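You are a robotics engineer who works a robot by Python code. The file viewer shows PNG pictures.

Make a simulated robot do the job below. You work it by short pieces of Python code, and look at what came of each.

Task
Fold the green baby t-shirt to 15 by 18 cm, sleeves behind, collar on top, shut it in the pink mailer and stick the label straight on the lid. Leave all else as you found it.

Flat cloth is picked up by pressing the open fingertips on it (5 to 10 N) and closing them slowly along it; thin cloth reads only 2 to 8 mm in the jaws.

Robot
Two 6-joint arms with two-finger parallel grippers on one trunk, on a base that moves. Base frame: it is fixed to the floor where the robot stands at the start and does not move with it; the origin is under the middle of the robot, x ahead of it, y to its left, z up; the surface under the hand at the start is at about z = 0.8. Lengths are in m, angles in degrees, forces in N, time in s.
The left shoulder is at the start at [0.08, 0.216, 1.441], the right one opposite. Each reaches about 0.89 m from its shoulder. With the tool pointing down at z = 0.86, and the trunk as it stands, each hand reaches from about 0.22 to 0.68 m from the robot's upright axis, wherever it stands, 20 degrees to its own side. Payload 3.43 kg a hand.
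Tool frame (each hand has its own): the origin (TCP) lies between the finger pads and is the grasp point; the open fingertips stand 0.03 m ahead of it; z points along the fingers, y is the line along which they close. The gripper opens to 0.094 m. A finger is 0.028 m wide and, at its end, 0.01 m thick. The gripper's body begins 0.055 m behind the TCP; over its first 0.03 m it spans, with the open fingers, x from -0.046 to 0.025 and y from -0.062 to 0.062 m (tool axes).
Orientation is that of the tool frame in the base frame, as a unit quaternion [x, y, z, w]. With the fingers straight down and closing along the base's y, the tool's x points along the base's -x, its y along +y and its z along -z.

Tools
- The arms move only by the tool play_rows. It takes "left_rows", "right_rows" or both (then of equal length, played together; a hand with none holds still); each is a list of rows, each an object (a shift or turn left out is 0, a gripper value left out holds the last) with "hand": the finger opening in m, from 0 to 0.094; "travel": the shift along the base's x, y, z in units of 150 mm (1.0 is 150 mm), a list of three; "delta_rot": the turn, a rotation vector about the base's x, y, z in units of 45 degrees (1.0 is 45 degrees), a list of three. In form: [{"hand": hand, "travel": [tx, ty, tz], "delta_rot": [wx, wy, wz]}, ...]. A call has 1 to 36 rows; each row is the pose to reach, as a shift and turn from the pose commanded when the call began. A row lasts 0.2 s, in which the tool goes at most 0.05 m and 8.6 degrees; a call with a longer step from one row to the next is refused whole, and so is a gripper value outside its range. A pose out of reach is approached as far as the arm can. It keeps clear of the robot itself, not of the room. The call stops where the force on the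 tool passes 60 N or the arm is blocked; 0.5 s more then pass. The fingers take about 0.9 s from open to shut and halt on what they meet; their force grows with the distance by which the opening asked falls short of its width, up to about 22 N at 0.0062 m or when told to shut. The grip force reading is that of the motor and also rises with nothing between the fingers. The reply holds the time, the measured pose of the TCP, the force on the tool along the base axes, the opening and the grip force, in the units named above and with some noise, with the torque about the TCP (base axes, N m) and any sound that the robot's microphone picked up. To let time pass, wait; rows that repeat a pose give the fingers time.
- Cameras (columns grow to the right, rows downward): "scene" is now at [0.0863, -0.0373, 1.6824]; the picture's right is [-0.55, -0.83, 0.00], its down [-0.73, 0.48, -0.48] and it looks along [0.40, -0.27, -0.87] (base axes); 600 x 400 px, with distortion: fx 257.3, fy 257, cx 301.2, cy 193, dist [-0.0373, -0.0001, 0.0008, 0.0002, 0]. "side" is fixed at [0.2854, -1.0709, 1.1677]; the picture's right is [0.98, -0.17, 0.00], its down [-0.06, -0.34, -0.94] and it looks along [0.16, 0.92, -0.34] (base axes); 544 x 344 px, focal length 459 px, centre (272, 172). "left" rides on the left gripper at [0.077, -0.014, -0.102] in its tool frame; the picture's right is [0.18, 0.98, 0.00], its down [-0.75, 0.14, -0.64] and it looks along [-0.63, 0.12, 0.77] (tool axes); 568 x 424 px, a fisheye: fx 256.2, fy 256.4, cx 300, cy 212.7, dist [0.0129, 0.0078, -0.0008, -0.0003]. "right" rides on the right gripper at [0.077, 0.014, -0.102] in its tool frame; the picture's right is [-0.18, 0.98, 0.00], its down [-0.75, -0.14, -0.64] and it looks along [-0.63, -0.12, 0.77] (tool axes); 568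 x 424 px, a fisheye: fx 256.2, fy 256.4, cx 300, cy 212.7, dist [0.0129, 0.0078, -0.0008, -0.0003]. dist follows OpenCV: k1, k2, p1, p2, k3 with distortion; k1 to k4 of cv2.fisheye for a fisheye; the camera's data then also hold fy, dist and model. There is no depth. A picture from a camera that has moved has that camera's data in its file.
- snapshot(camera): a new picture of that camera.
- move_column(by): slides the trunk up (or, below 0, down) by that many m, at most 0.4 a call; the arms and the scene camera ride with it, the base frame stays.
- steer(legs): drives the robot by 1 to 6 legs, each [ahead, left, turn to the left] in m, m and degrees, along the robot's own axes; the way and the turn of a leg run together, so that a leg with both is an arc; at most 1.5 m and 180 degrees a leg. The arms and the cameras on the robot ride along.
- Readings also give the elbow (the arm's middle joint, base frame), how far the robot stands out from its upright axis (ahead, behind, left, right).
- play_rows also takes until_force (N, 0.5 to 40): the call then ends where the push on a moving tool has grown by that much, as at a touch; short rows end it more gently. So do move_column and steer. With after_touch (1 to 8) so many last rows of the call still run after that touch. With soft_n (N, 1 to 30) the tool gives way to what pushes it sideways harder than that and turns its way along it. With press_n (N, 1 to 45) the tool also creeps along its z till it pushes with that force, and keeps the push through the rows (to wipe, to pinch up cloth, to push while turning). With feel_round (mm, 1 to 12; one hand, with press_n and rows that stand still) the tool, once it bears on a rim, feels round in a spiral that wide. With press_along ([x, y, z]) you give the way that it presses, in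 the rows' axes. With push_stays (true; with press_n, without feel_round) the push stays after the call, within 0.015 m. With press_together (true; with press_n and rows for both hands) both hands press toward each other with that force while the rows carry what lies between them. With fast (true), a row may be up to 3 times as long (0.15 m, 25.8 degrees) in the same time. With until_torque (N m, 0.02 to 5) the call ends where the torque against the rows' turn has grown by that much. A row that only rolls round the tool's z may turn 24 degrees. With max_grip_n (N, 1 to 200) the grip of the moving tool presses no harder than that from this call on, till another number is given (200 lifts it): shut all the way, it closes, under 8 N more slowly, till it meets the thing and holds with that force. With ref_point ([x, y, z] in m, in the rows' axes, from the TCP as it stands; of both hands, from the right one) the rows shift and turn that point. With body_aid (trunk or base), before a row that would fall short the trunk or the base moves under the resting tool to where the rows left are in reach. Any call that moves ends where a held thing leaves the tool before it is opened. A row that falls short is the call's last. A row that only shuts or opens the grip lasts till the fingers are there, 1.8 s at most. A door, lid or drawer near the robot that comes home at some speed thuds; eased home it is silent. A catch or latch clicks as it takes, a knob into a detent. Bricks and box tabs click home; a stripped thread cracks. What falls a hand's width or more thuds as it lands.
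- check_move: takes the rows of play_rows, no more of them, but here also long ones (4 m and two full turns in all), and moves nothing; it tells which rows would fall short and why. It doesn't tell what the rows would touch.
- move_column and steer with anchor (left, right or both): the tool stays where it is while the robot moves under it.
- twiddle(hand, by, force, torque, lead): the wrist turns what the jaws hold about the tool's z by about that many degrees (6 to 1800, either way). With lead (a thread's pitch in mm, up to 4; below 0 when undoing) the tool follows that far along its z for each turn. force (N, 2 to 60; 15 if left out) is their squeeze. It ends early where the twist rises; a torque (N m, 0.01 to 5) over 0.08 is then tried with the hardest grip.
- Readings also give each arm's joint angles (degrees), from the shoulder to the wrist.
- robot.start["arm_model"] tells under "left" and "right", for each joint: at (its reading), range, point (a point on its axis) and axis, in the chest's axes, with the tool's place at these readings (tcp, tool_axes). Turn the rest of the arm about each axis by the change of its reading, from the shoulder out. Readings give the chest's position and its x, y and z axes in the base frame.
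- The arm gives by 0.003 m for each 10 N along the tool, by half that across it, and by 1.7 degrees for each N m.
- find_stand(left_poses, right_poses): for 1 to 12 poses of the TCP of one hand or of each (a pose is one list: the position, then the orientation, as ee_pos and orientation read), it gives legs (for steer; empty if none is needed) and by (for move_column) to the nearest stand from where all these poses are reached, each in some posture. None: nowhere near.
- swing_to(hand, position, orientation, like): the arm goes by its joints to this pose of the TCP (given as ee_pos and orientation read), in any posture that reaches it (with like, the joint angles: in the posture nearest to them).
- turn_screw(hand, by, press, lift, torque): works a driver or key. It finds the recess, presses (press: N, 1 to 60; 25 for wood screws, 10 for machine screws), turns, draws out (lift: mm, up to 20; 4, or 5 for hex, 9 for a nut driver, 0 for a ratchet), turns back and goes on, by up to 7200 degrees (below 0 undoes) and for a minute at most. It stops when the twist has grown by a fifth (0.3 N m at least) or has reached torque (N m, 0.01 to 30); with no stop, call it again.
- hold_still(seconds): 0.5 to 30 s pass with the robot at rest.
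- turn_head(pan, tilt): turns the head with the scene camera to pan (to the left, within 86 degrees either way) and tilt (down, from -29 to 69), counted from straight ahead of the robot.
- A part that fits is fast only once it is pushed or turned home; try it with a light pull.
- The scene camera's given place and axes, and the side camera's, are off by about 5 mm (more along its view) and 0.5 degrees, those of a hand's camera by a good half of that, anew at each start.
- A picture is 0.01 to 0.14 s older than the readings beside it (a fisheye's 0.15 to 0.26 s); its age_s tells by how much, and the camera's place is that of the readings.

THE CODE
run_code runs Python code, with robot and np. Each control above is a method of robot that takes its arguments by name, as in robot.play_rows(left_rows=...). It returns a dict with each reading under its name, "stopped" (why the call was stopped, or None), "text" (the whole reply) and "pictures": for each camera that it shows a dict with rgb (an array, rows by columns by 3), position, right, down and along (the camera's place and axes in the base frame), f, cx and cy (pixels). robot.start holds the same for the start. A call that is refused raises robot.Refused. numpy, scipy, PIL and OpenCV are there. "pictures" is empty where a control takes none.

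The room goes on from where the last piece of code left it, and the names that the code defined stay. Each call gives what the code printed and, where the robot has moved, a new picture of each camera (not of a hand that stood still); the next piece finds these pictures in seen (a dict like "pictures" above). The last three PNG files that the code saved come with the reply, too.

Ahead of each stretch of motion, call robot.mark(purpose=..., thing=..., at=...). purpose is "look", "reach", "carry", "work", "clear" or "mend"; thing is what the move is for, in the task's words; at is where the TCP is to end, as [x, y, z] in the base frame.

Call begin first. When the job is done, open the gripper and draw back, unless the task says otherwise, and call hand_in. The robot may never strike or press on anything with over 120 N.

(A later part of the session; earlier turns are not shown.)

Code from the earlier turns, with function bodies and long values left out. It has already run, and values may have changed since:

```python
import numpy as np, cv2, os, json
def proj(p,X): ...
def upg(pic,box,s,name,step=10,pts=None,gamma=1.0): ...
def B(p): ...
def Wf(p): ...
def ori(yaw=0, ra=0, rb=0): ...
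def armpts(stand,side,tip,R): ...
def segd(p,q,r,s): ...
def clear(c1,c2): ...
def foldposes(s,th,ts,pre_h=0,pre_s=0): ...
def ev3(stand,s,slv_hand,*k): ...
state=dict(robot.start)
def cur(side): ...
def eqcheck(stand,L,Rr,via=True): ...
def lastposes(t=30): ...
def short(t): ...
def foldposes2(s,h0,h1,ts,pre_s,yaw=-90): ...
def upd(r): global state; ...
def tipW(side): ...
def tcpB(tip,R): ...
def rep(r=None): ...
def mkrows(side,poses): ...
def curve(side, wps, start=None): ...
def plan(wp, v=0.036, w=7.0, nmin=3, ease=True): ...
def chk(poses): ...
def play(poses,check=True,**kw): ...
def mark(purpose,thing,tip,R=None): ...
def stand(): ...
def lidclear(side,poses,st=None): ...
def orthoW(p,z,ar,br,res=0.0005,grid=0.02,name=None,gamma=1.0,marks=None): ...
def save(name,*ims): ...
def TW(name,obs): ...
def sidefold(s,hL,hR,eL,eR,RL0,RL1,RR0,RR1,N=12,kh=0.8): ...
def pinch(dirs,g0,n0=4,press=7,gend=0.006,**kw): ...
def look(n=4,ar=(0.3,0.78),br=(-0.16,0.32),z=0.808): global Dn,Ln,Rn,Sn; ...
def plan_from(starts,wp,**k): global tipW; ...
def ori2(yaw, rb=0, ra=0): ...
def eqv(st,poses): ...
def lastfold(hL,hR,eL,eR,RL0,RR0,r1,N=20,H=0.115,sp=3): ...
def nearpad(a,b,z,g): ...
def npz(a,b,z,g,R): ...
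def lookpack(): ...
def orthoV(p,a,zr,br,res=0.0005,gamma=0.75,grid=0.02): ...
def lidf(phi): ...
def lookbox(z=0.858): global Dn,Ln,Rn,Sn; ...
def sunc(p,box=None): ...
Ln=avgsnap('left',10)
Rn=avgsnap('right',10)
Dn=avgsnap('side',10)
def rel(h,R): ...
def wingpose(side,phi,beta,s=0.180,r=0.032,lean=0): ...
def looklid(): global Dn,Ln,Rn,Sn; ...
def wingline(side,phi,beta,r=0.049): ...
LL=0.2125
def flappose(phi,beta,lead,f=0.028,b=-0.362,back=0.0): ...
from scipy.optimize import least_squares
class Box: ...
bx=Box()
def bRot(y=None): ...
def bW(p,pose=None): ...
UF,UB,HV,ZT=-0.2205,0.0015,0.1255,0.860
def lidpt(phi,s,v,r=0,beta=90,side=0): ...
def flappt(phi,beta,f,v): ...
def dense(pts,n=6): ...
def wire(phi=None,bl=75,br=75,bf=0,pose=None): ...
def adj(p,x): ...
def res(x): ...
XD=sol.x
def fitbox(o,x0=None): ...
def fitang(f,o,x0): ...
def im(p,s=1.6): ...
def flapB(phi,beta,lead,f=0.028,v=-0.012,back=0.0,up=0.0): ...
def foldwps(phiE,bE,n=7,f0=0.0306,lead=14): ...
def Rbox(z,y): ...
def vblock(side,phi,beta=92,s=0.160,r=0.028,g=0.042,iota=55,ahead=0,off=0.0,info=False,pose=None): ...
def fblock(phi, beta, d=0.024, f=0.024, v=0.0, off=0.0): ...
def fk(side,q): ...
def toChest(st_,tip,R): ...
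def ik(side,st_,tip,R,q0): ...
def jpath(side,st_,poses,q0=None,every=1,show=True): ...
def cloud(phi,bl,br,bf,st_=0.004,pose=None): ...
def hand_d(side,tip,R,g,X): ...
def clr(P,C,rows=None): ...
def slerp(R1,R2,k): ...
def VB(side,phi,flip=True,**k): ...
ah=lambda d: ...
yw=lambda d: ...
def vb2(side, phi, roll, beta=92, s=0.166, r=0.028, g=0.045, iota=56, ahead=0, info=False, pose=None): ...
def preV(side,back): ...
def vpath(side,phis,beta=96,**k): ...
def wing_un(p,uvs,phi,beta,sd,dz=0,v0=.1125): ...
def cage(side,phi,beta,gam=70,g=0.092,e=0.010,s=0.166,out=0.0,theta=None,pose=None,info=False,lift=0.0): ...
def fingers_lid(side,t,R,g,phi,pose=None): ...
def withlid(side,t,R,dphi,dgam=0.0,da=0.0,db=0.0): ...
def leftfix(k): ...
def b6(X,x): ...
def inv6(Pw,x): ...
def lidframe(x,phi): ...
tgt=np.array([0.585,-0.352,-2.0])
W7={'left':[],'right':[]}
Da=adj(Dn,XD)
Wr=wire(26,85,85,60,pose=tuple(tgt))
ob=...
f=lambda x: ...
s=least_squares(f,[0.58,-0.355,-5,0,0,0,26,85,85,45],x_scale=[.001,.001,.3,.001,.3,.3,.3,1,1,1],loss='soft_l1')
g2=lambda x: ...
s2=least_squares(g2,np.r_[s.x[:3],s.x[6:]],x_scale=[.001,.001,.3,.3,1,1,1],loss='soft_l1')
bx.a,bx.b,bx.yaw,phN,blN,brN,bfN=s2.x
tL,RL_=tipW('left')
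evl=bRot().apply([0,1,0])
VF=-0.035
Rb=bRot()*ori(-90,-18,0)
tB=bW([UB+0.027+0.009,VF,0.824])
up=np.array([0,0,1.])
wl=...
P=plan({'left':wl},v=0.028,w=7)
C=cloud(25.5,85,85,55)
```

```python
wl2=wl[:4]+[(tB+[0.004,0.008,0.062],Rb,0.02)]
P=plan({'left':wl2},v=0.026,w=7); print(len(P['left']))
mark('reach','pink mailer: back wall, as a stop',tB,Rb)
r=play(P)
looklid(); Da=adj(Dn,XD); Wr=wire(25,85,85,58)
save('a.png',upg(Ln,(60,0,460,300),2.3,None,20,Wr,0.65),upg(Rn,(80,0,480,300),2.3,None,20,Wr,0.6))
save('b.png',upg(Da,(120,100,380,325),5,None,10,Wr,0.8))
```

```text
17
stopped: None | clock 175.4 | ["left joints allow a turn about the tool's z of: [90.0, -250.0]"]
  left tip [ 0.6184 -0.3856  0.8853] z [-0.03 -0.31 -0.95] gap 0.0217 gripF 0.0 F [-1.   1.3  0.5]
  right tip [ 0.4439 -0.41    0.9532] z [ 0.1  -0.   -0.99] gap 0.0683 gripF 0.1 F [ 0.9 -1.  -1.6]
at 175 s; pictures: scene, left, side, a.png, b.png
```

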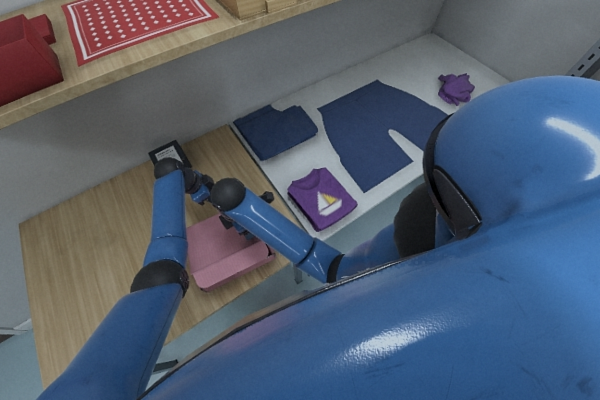

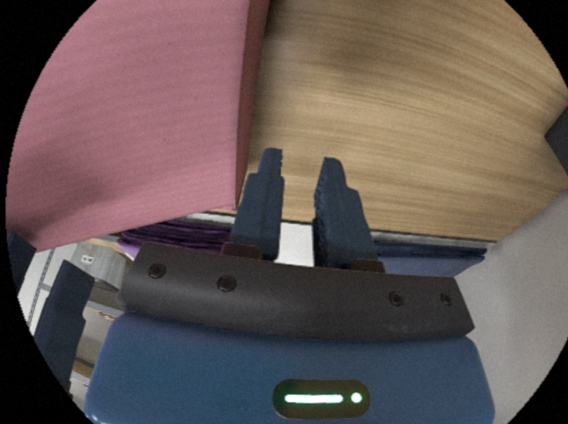

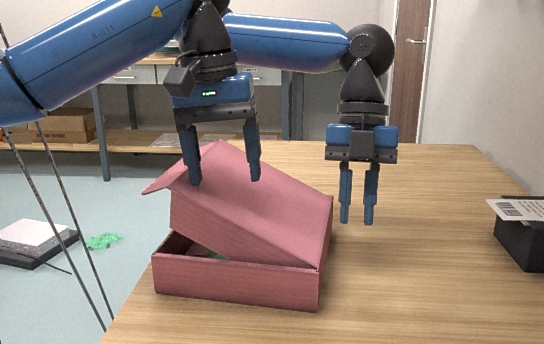

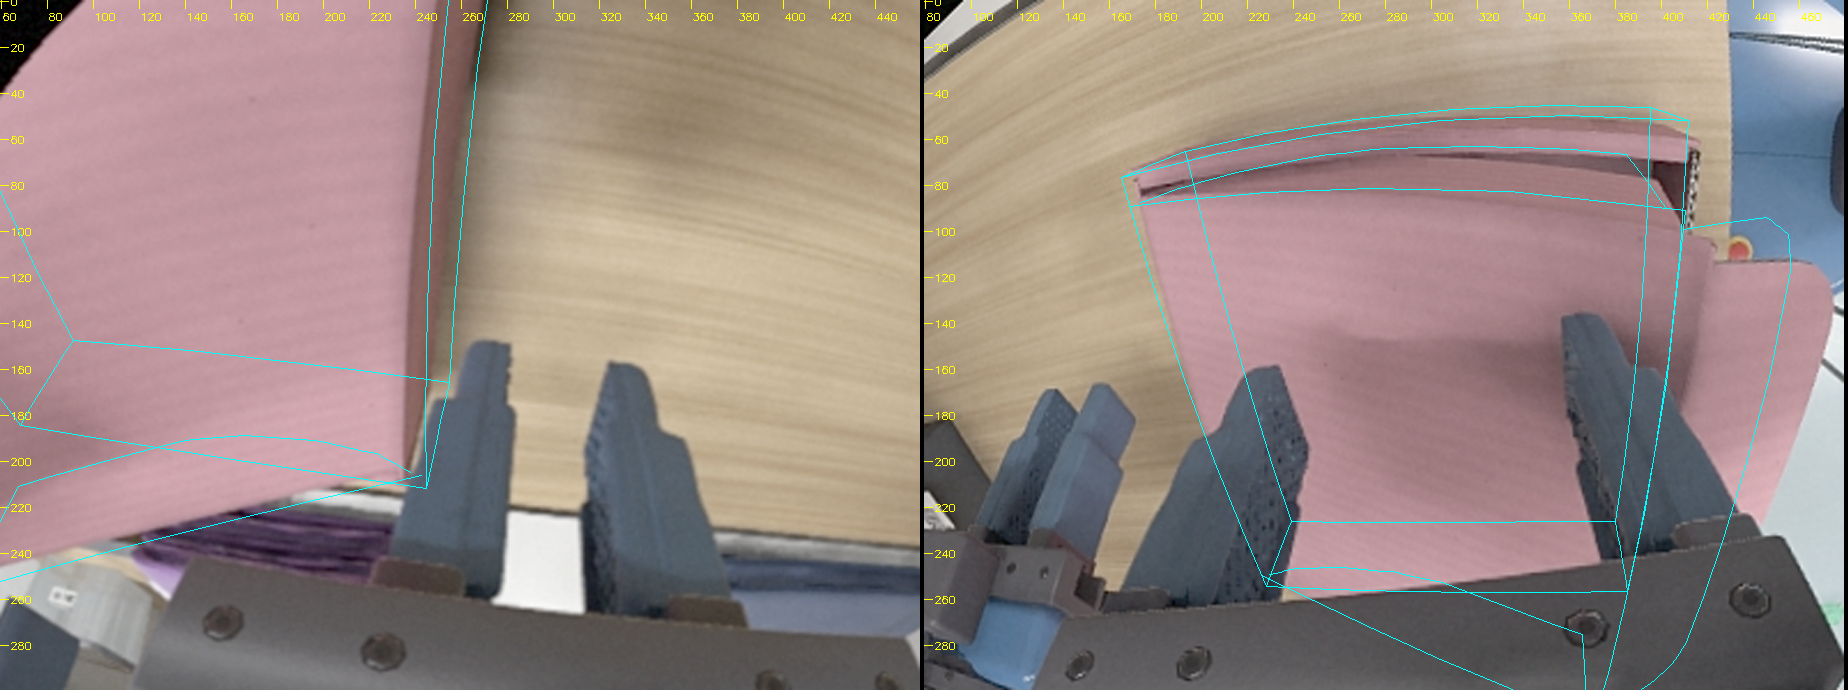

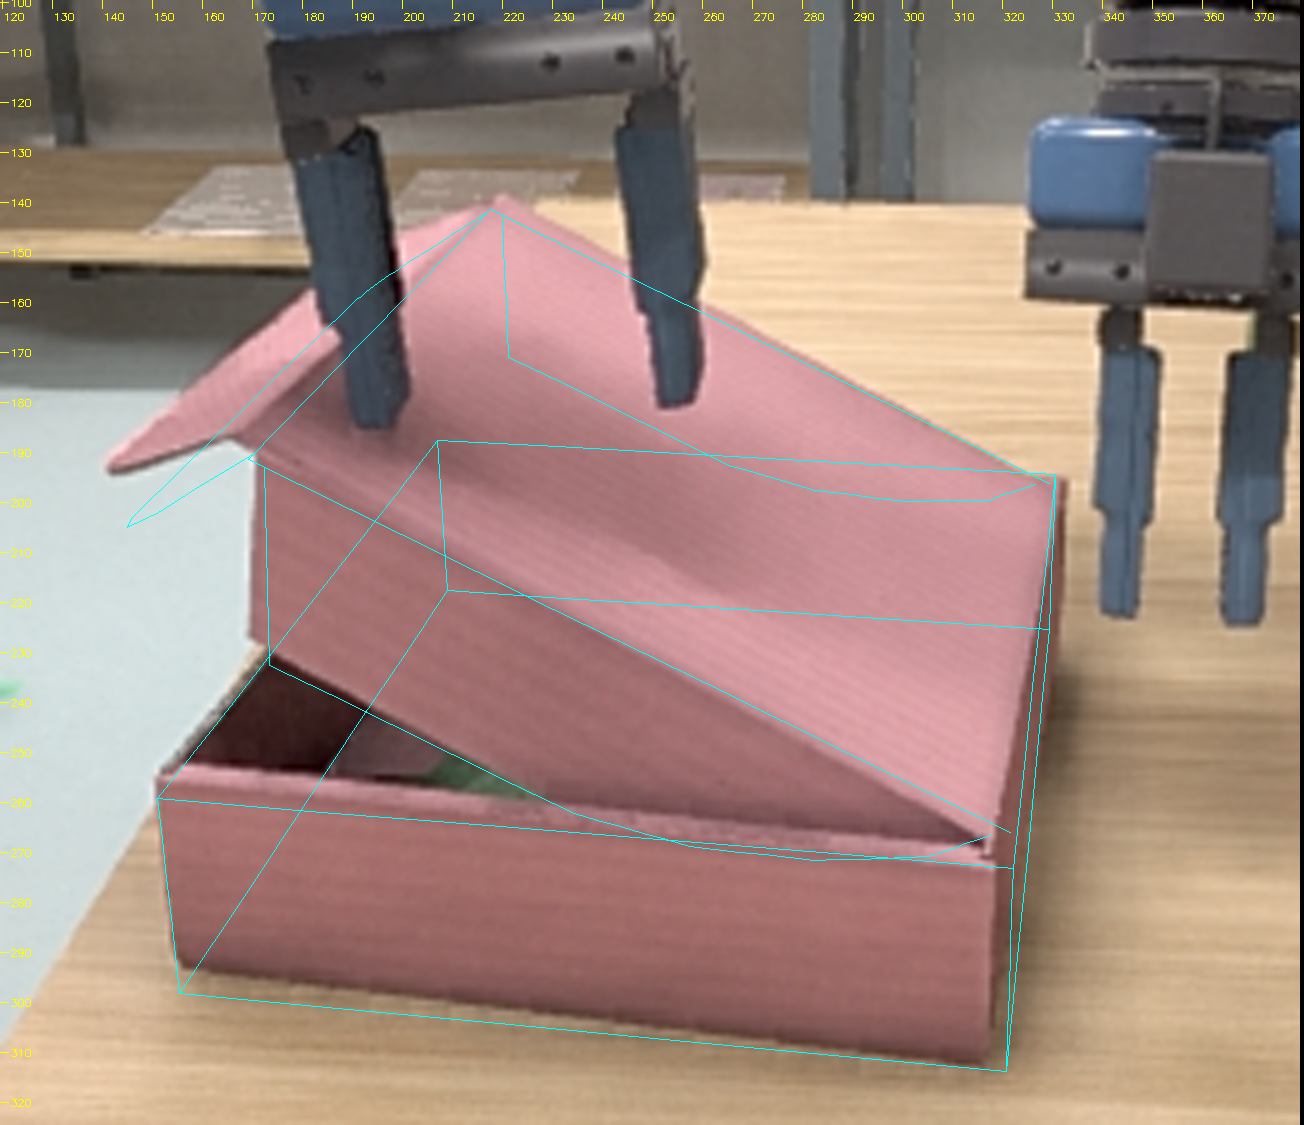

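```python
ob=[(Da,lambda x:[UF,-HV,ZT],(150.3,254.5)),(Da,lambda x:[UB,-HV,ZT],(318.3,272)),(Da,lambda x:[UF,-HV,.8],(155,292.7)),(Da,lambda x:[UB,-HV,.8],(316.8,312.3)),(Da,lambda x:[UB,HV,ZT],(333,195.2)),
    (Rn,lambda x:[UB,-HV,ZT],(168.5,75.5)),(Rn,lambda x:[UF,-HV,ZT],(417,59.5)),(Ln,lambda x:[UB,-HV,ZT],(235,210)),
    (Rn,lambda x:lidpt(x[0],LL,-.1125),(423.5,105)),(Da,lambda x:lidpt(x[0],LL,-.1125),(166,187.5)),(Da,lambda x:lidpt(x[0],LL,.1125),(220,138.5)),
    (Rn,lambda x:flappt(x[0],x[1],.047,-.102),(471,120)),(Da,lambda x:flappt(x[0],x[1],.047,-.102),(140.8,193.5))]
def fitall(ob,x0):
    f=lambda x:np.concatenate([proj(p,B(bW(X(x[3:]),x[:3])))-uv for p,X,uv in ob])
    s=least_squares(f,[bx.a,bx.b,bx.yaw]+list(x0),x_scale=[.001,.001,.3]+[.5]*len(x0),loss='soft_l1'); print(s.x,s.fun.round(1)); bx.a,bx.b,bx.yaw=s.x[:3]; return s.x[3:]
phN,bfN=fitall(ob,[26,45])
C=cloud(phN,85,85,bfN)
for k in ('lid','flap','box'): print(k,[{h:round(float(d)*1000,1) for h,d in hand_d(sd,*tipW(sd),state[sd+'_finger_gap'],C[k]).items()} for sd in ('left','right')])
print(fingers_lid('right',*tipW('right'),0.068,phN))
toB=lambda p:bRot().inv().apply(np.asarray(p)-[bx.a,bx.b,0]); print(toB(tipW('left')[0]),toB(tipW('right')[0]))
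Wr=wire(phN,85,85,bfN)
save('a.png',upg(Ln,(60,0,460,300),2.3,None,20,Wr,0.65),upg(Rn,(80,0,480,300),2.3,None,20,Wr,0.6))
```

```text
[ 0.5786 -0.3548 -6.2223 25.6483 46.5731] [-0.9  1.3 -0.7  0.4 -1.2  1.6 -0.5  0.7 -1.  -1.   1.5  0.3  0.6  1.6  4.   0.7 -5.8 -0.1  1.9  0.1  0.4  0.5  0.3  0.2 -0.   0.8]
lid [{'f+': 56.9, 'f-': 29.4, 'body': 78.2}, {'f+': 3.9, 'f-': 43.9, 'body': 77.6}]
flap [{'f+': 244.4, 'f-': 205.7, 'body': 171.3}, {'f+': 18.0, 'f-': 95.7, 'body': 77.6}]
box [{'f+': 56.2, 'f-': 29.7, 'body': 98.4}, {'f+': 94.1, 'f-': 104.9, 'body': 172.1}]
top s0.127 d0.059 phiT 44.0 | wing s0.193 v-0.049 n-0.003 gap60 -0.0423
[ 0.0429 -0.0263  0.8853] [-0.1279 -0.0695  0.9532]
at 175 s; pictures: a.png
```

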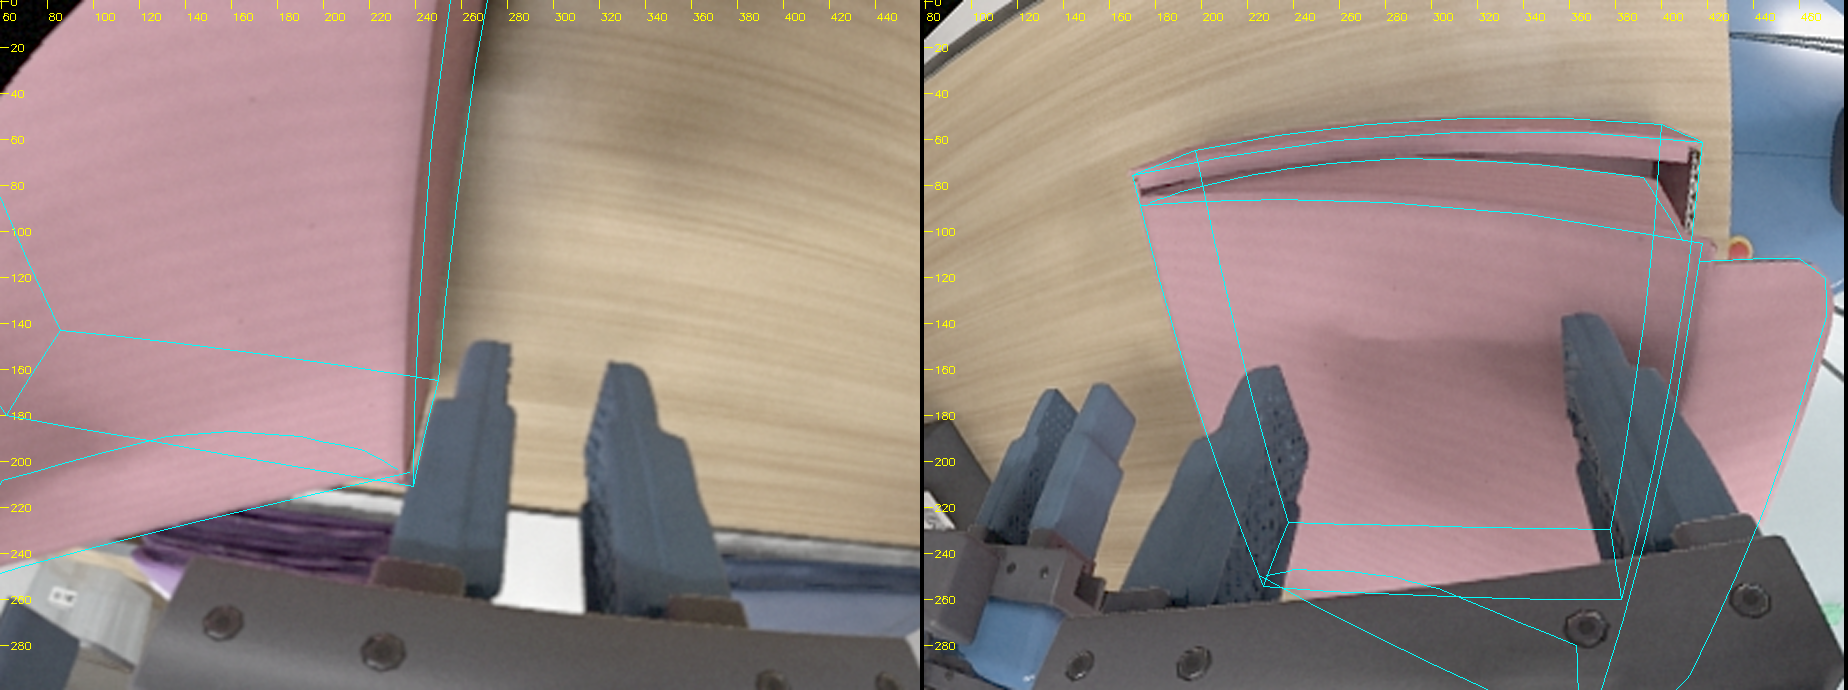

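```python
VF=-0.040; Rb=bRot()*ori(-90,-18,0); tB=bW([UB+0.0278-0.001,VF+0.003,0.826])
tR,RR_=tipW('right'); R1=bRot()*ori(90,0,-11); eu=bRot().apply([1,0,0])
t1=tR+[0,0,0.019]-0.006*eu+0.008*bRot().apply([0,1,0])
wl=[(tB+0.010*eu+[0,0.003,0.025],Rb,None),(tB+0.004*eu+[0,0,0.003],Rb,None),(tB,Rb,None)]
wr=[(tR,RR_,None),(tR+[0,0,0.009],slerp(RR_,R1,0.3),None),(t1,R1,None)]
P=plan({'left':wl,'right':wr},v=0.012,w=3); print(len(P['left']),short(chk(P))); clr(P,C)
mark('reach','pink mailer: back wall as a stop, and tuck flap',tB,Rb)
r=play(P)
looklid(); Da=adj(Dn,XD); Wr=wire(phN,85,85,bfN)
save('a.png',upg(Ln,(60,0,460,300),2.3,None,20,Wr,0.65),upg(Rn,(80,0,480,300),2.3,None,20,Wr,0.6))
save('b.png',upg(Da,(120,100,380,325),5,None,10,Wr,0.8))
```

```text
9 ok
left 0:27lid/f- 1:21box/f- 2:18box/f- 3:13lid/f- 4:7box/f- 5:4box/f- 6:2box/f- 7:0box/f- 8:-0box/f-
right 0:4lid/f+ 1:4lid/f+ 2:4lid/f+ 3:4lid/f+ 4:6lid/f+ 5:10lid/f+ 6:13lid/f+ 7:14lid/f+ 8:15lid/f+
stopped: None | clock 177.5 | ["left joints allow a turn about the tool's z of: [90.0, -250.0]", "right joints allow a turn about the tool's z of: [160.0, -110.0]"]
  left tip [ 0.6023 -0.394   0.8259] z [-0.04 -0.3  -0.95] gap 0.0217 gripF 0.1 F [ 0.  -1.2  0.2]
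  right tip [ 0.4382 -0.4011  0.9731] z [ 0.19 -0.02 -0.98] gap 0.0683 gripF 0.0 F [ 1.  -0.6 -0.7]
at 178 s; pictures: scene, right, left, side, a.png, b.png
```

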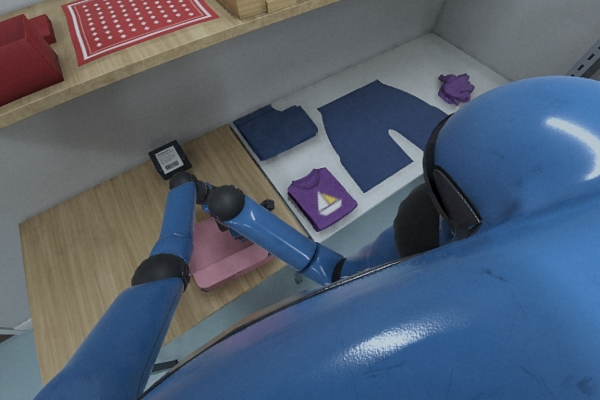

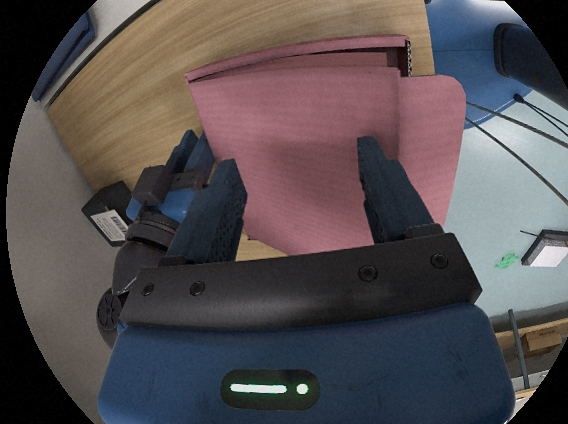

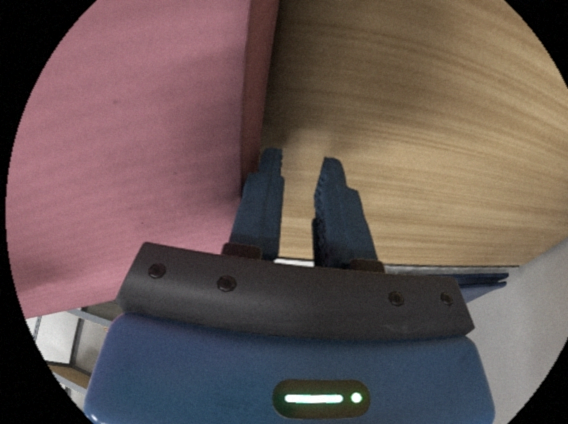

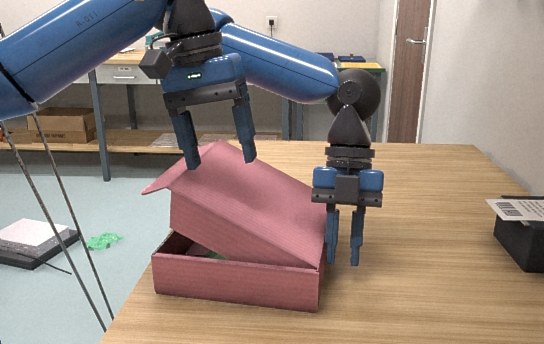

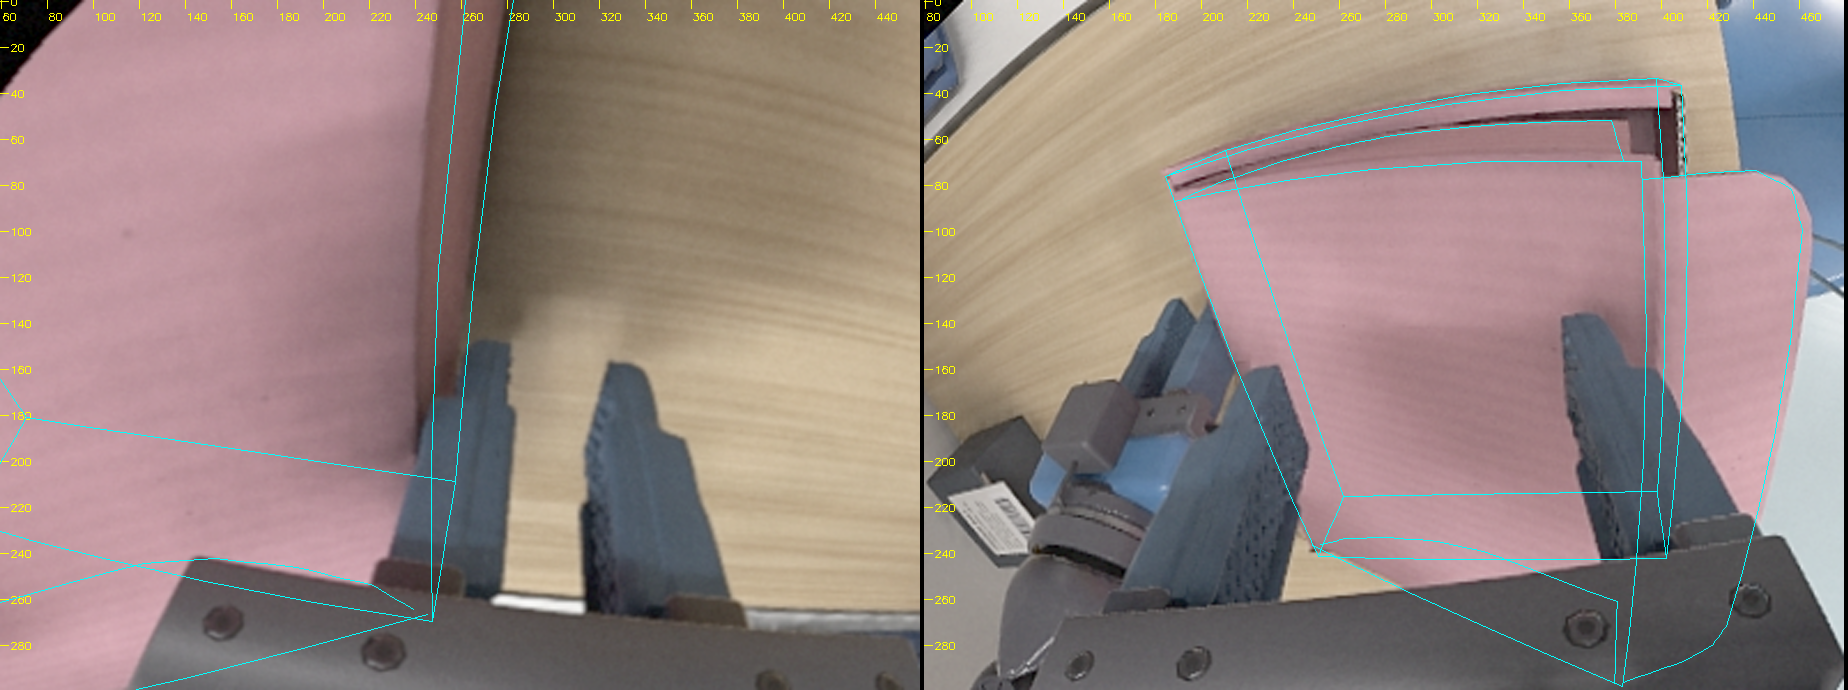

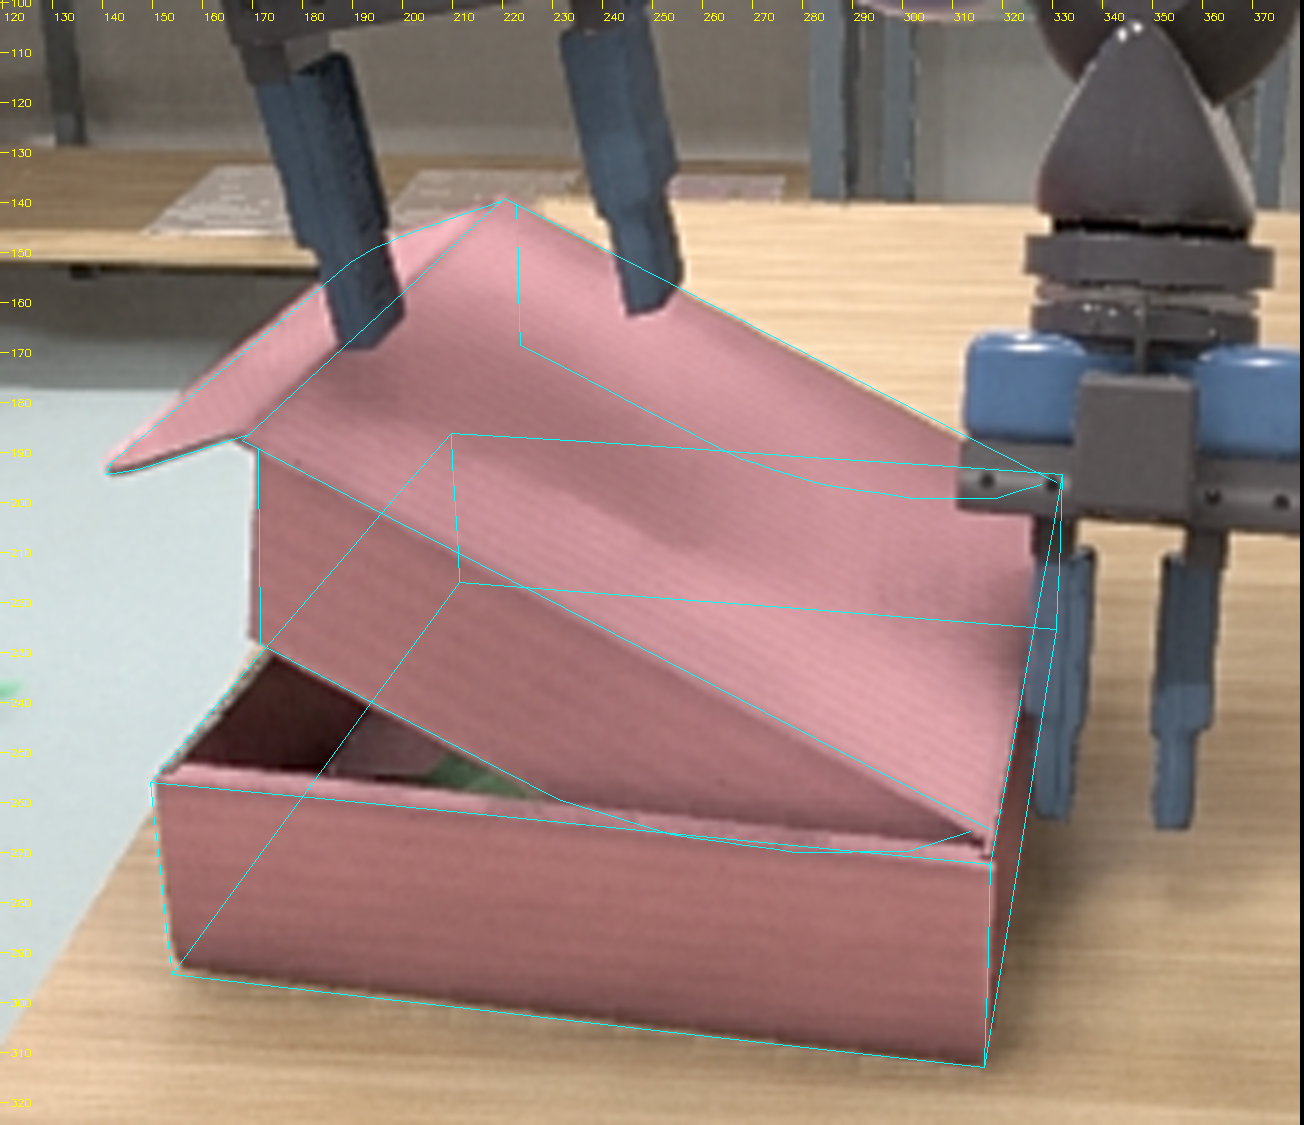

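```python
def fcage(phi,beta,g,f=0.052,e=0.011,v=VF,off=0.001,du=0.0,info=False):
    # outer pad on the flap (e past its edge, or its tip on the face at f); other fingertip off above the lid
    es,n=lidf(phi); b=np.radians(beta); K=np.array([f*np.cos(b)+0.0015*np.sin(b),f*np.sin(b)-0.0015*np.cos(b)])
    th=np.arctan2(e,g)+np.arcsin((K[1]+0.0015+off)/np.hypot(g,e)); y=np.array([np.cos(th),np.sin(th)]); z=np.array([-np.sin(th),np.cos(th)])
    Bq=K+e*z; c=Bq-g/2*y; A=Bq-g*y; p=lidpt(phi,LL,v)+c[0]*es+c[1]*n+[du,0,0]; al=np.degrees(th)-phi
    if info:
        lo=lidpt(phi,LL,v)+(Bq+0.01*y)[0]*es+(Bq+0.01*y)[1]*n; T=flappt(phi,beta,.052,0)
        print('phi %.1f beta %.0f g %.3f tilt %.1f d %.3f | finger low u %.4f z %.4f | flap tip u %.4f z %.4f'%(phi,beta,g,al,-A[0],lo[0],lo[2],T[0],T[2]))
    return bW(p),bRot()*ori(90,0,-al),g
tA,RA,_=fcage(phN,bfN,0.094,off=0.004,du=-0.0025-0.009,info=True)
ph1=[fcage(phN,bfN,0.094,off=0.003,du=-0.002,info=True)]+[fcage(phN-k*1.6,b_,0.094,off=0.002,du=0.0005,info=True) for k,b_ in ((0.15,56),(0.35,67),(0.55,79),(0.78,92),(1,105))]
tR,RR_=tipW('right'); upv=np.array([0,0,1.])
wr=[((tR+tA)/2+0.022*upv+0.002*eu,slerp(RR_,RA,0.5),0.094),(tA+0.024*upv-0.002*eu,RA,0.094),(tA,RA,0.094)]
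P0=plan({'right':wr},v=0.016,w=4); P=plan_from(P0,{'right':ph1},v=0.008,w=3); print(len(P0['right']),len(P['right']),short(chk(P)))
C=cloud(phN,85,85,bfN,pose=(bx.a-0.0025,bx.b,bx.yaw)); clr(P0,C); jpath('right',stand(),P['right'],every=3)
print(min([round(float(clear(armpts(stand(),'left',*tipW('left'))[0],armpts(stand(),'right',*a[:2])[0])),3) for a in P['right']]))
for a in ((24,105,0.094,0.052,0.011),(22.5,106,0.082,0.052,0.0),(20,107,0.068,0.040,0),(18,108,0.056,0.028,0),(14,108,0.056,0.028,0),(10.5,105,0.056,0.028,0)): fcage(*a,off=0,info=True)
```

```text
phi 25.6 beta 47 g 0.094 tilt 7.5 d 0.048 | finger low u -0.2491 z 0.9246 | flap tip u -0.2401 z 0.9354
phi 25.6 beta 47 g 0.094 tilt 6.9 d 0.048 | finger low u -0.2493 z 0.9247 | flap tip u -0.2401 z 0.9354
phi 25.4 beta 56 g 0.094 tilt 10.2 d 0.053 | finger low u -0.2454 z 0.9154 | flap tip u -0.2367 z 0.9267
phi 25.1 beta 67 g 0.094 tilt 14.0 d 0.058 | finger low u -0.2392 z 0.9054 | flap tip u -0.2311 z 0.9174
phi 24.8 beta 79 g 0.094 tilt 16.9 d 0.066 | finger low u -0.2309 z 0.8963 | flap tip u -0.2233 z 0.9088
phi 24.4 beta 92 g 0.094 tilt 18.2 d 0.077 | finger low u -0.2208 z 0.8887 | flap tip u -0.2133 z 0.9017
phi 24.0 beta 105 g 0.094 tilt 17.5 d 0.090 | finger low u -0.2099 z 0.8840 | flap tip u -0.2022 z 0.8972
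8 18 ok
right 0:13flap/f+ 1:14flap/f+ 2:20flap/f+ 3:23flap/f+ 4:22flap/f+ 5:16flap/f+ 6:9lid/f- 7:2lid/f-
r 0 [ -31.    2.  118.   -6. -111.  -57.] 
r 3 [ -37.   -1.  121.   -6. -114.  -51.] 
r 6 [ -39.   -4.  119.   -6. -109.  -47.] 
r 9 [ -38.   -3.  116.   -5. -108.  -49.] 
r 12 [-40.  -6. 115. -11. -99. -47.] 
r 15 [-39.  -6. 112. -13. -93. -47.] 
r 17 [-38.  -5. 111. -12. -93. -49.] 
0.047
phi 24.0 beta 105 g 0.094 tilt 16.1 d 0.091 | finger low u -0.2103 z 0.8840 | flap tip u -0.2023 z 0.8971
phi 22.5 beta 106 g 0.082 tilt 16.8 d 0.076 | finger low u -0.2133 z 0.8889 | flap tip u -0.2022 z 0.8917
phi 20.0 beta 107 g 0.068 tilt 16.2 d 0.065 | finger low u -0.2129 z 0.8920 | flap tip u -0.2024 z 0.8828
phi 18.0 beta 108 g 0.056 tilt 12.7 d 0.055 | finger low u -0.2134 z 0.8975 | flap tip u -0.2021 z 0.8757
phi 14.0 beta 108 g 0.056 tilt 16.7 d 0.055 | finger low u -0.2153 z 0.8825 | flap tip u -0.2026 z 0.8615
phi 10.5 beta 105 g 0.056 tilt 20.6 d 0.054 | finger low u -0.2176 z 0.8692 | flap tip u -0.2049 z 0.8489
at 178 s; pictures: scene, side
```

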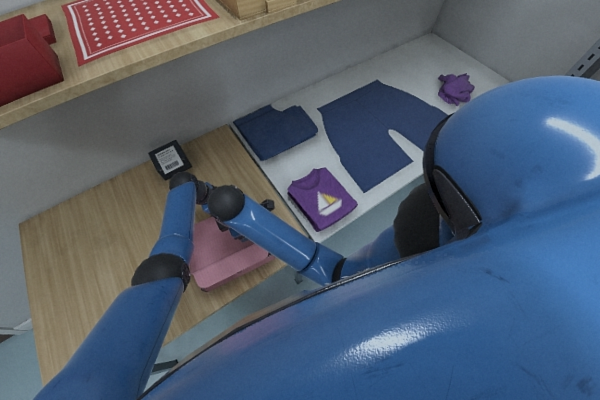

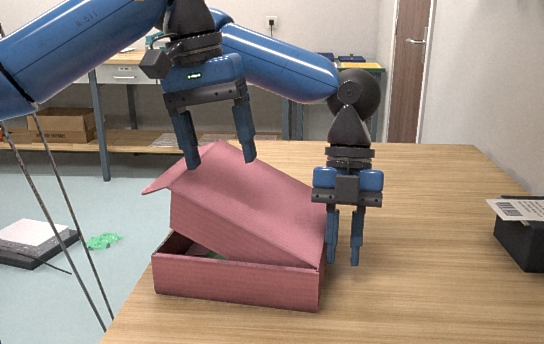

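```python
wr=[((tR+tA)/2+0.020*upv+0.002*eu,RR_,0.094),(tA+0.024*upv-0.002*eu,slerp(RR_,RA,0.5),0.094),(tA+0.001*upv,RA,0.094)]
P0=plan({'right':wr},v=0.016,w=4); P=plan_from(P0,{'right':ph1},v=0.007,w=3); print(len(P['right']))
mark('work','pink mailer: fold the tuck flap under',*ph1[-1][:2])
r=play(P)
looklid(); Da=adj(Dn,XD); Wr=wire(24,85,85,105)
save('a.png',upg(Ln,(60,0,460,300),2.3,None,20,Wr,0.65),upg(Rn,(80,0,480,300),2.3,None,20,Wr,0.6))
save('b.png',upg(Da,(120,100,380,325),5,None,10,Wr,0.8))
```

```text
18
stopped: None | clock 181.4 | ["right joints allow a turn about the tool's z of: [220.0, -120.0]"]
  left tip [ 0.6042 -0.3943  0.828 ] z [-0.03 -0.3  -0.95] gap 0.021 gripF 0.1 F [ 3.2 -0.7  0.9]
  right tip [ 0.4198 -0.3781  0.9025] z [ 0.31 -0.04 -0.95] gap 0.0941 gripF 0.1 F [-3.8 -2.   3.5]
at 181 s; pictures: scene, right, side, a.png, b.png
```

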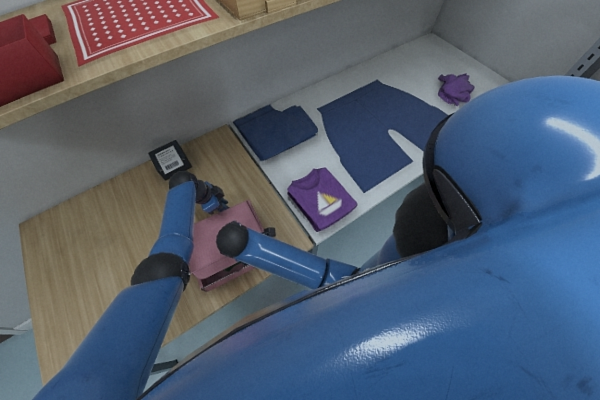

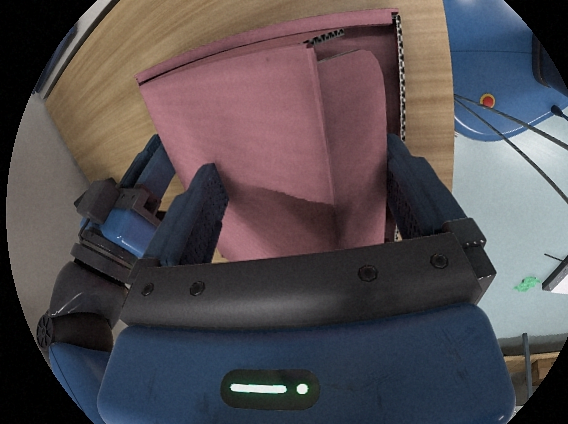

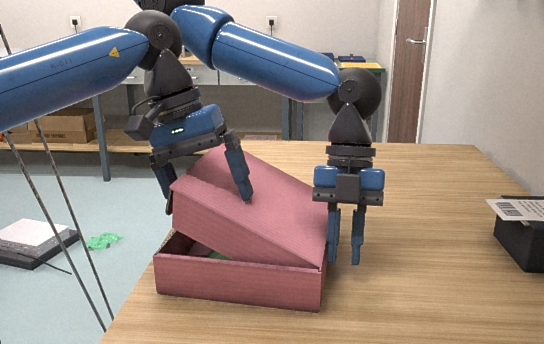

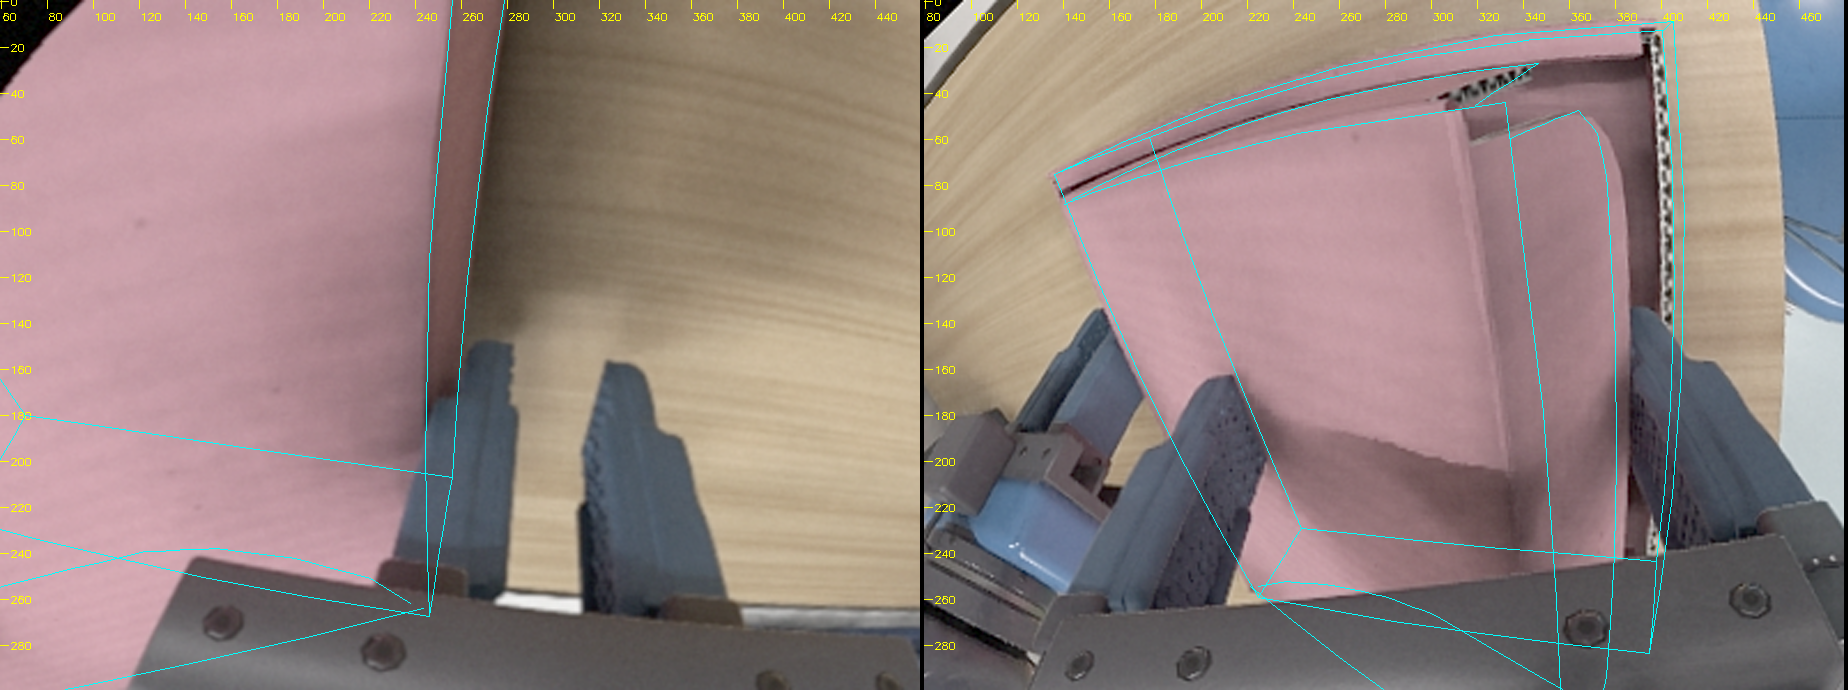

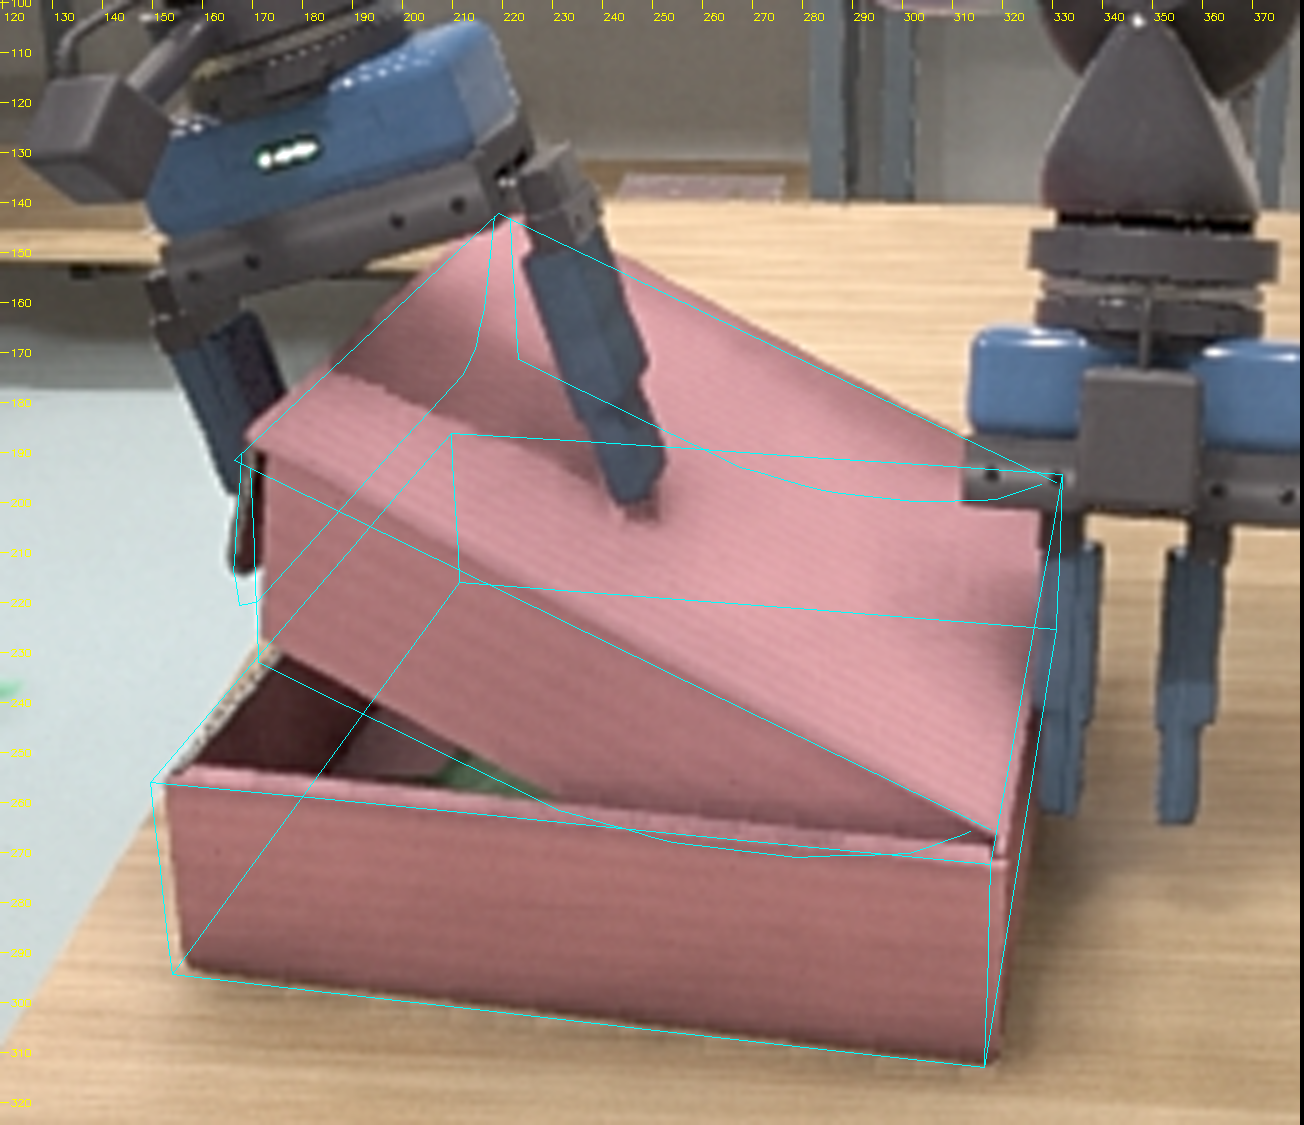

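```python
save('a.png',upg(Rn,(280,0,440,260),5,None,10,None,0.7),upg(Da,(140,170,210,270),10,None,10,None,0.7))
ob=[(Da,lambda x:[UF,-HV,ZT],(152.3,254.7)),(Da,lambda x:[UB,-HV,ZT],(321,272)),(Da,lambda x:[UF,-HV,.8],(156.7,292.7)),(Da,lambda x:[UB,-HV,.8],(319.5,312.3)),
    (Rn,lambda x:[UB,-HV,ZT],(135,77)),(Rn,lambda x:[UF,-HV,ZT],(399,12)),
    (Rn,lambda x:lidpt(x[0],LL,-.1125),(312,47)),(Da,lambda x:lidpt(x[0],LL,-.1125),(170,187)),(Da,lambda x:lidpt(x[0],LL,.1125),(222,141)),
    (Rn,lambda x:flappt(x[0],x[1],.047,-.102),(374,55)),(Da,lambda x:flappt(x[0],x[1],.047,-.102),(167,213))]
phN,bfN=fitall(ob,[26,100]); print(fingers_lid('right',*tipW('right'),0.094,phN))
t,R=tipW('right'); print(R.inv().apply(bW(flappt(phN,bfN,.052,VF))-t), toB(t), fcage(phN,bfN,0.094,off=0,info=True)[0]-t)
```

```text
[ 0.5818 -0.3544 -6.0278 24.9552 98.5712] [-0.4  1.4 -0.5  0.3 -0.5  1.9 -0.3  0.6 -0.6  0.  -0.1 -3.2 -0.2  0.7 -0.2  2.4 -0.7 -0.7 -0.   3.8 -0.6  4.3]
top s0.126 d0.083 phiT 25.1 | wing s0.203 v-0.084 n0.069 gap60 -0.1084
phi 25.0 beta 99 g 0.094 tilt 15.9 d 0.085 | finger low u -0.2154 z 0.8889 | flap tip u -0.2073 z 0.9018
[-0.0004  0.0466 -0.0143] [-0.1586 -0.0406  0.9025] [-0.0019  0.0008  0.002 ]
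at 181 s; pictures: a.png
```

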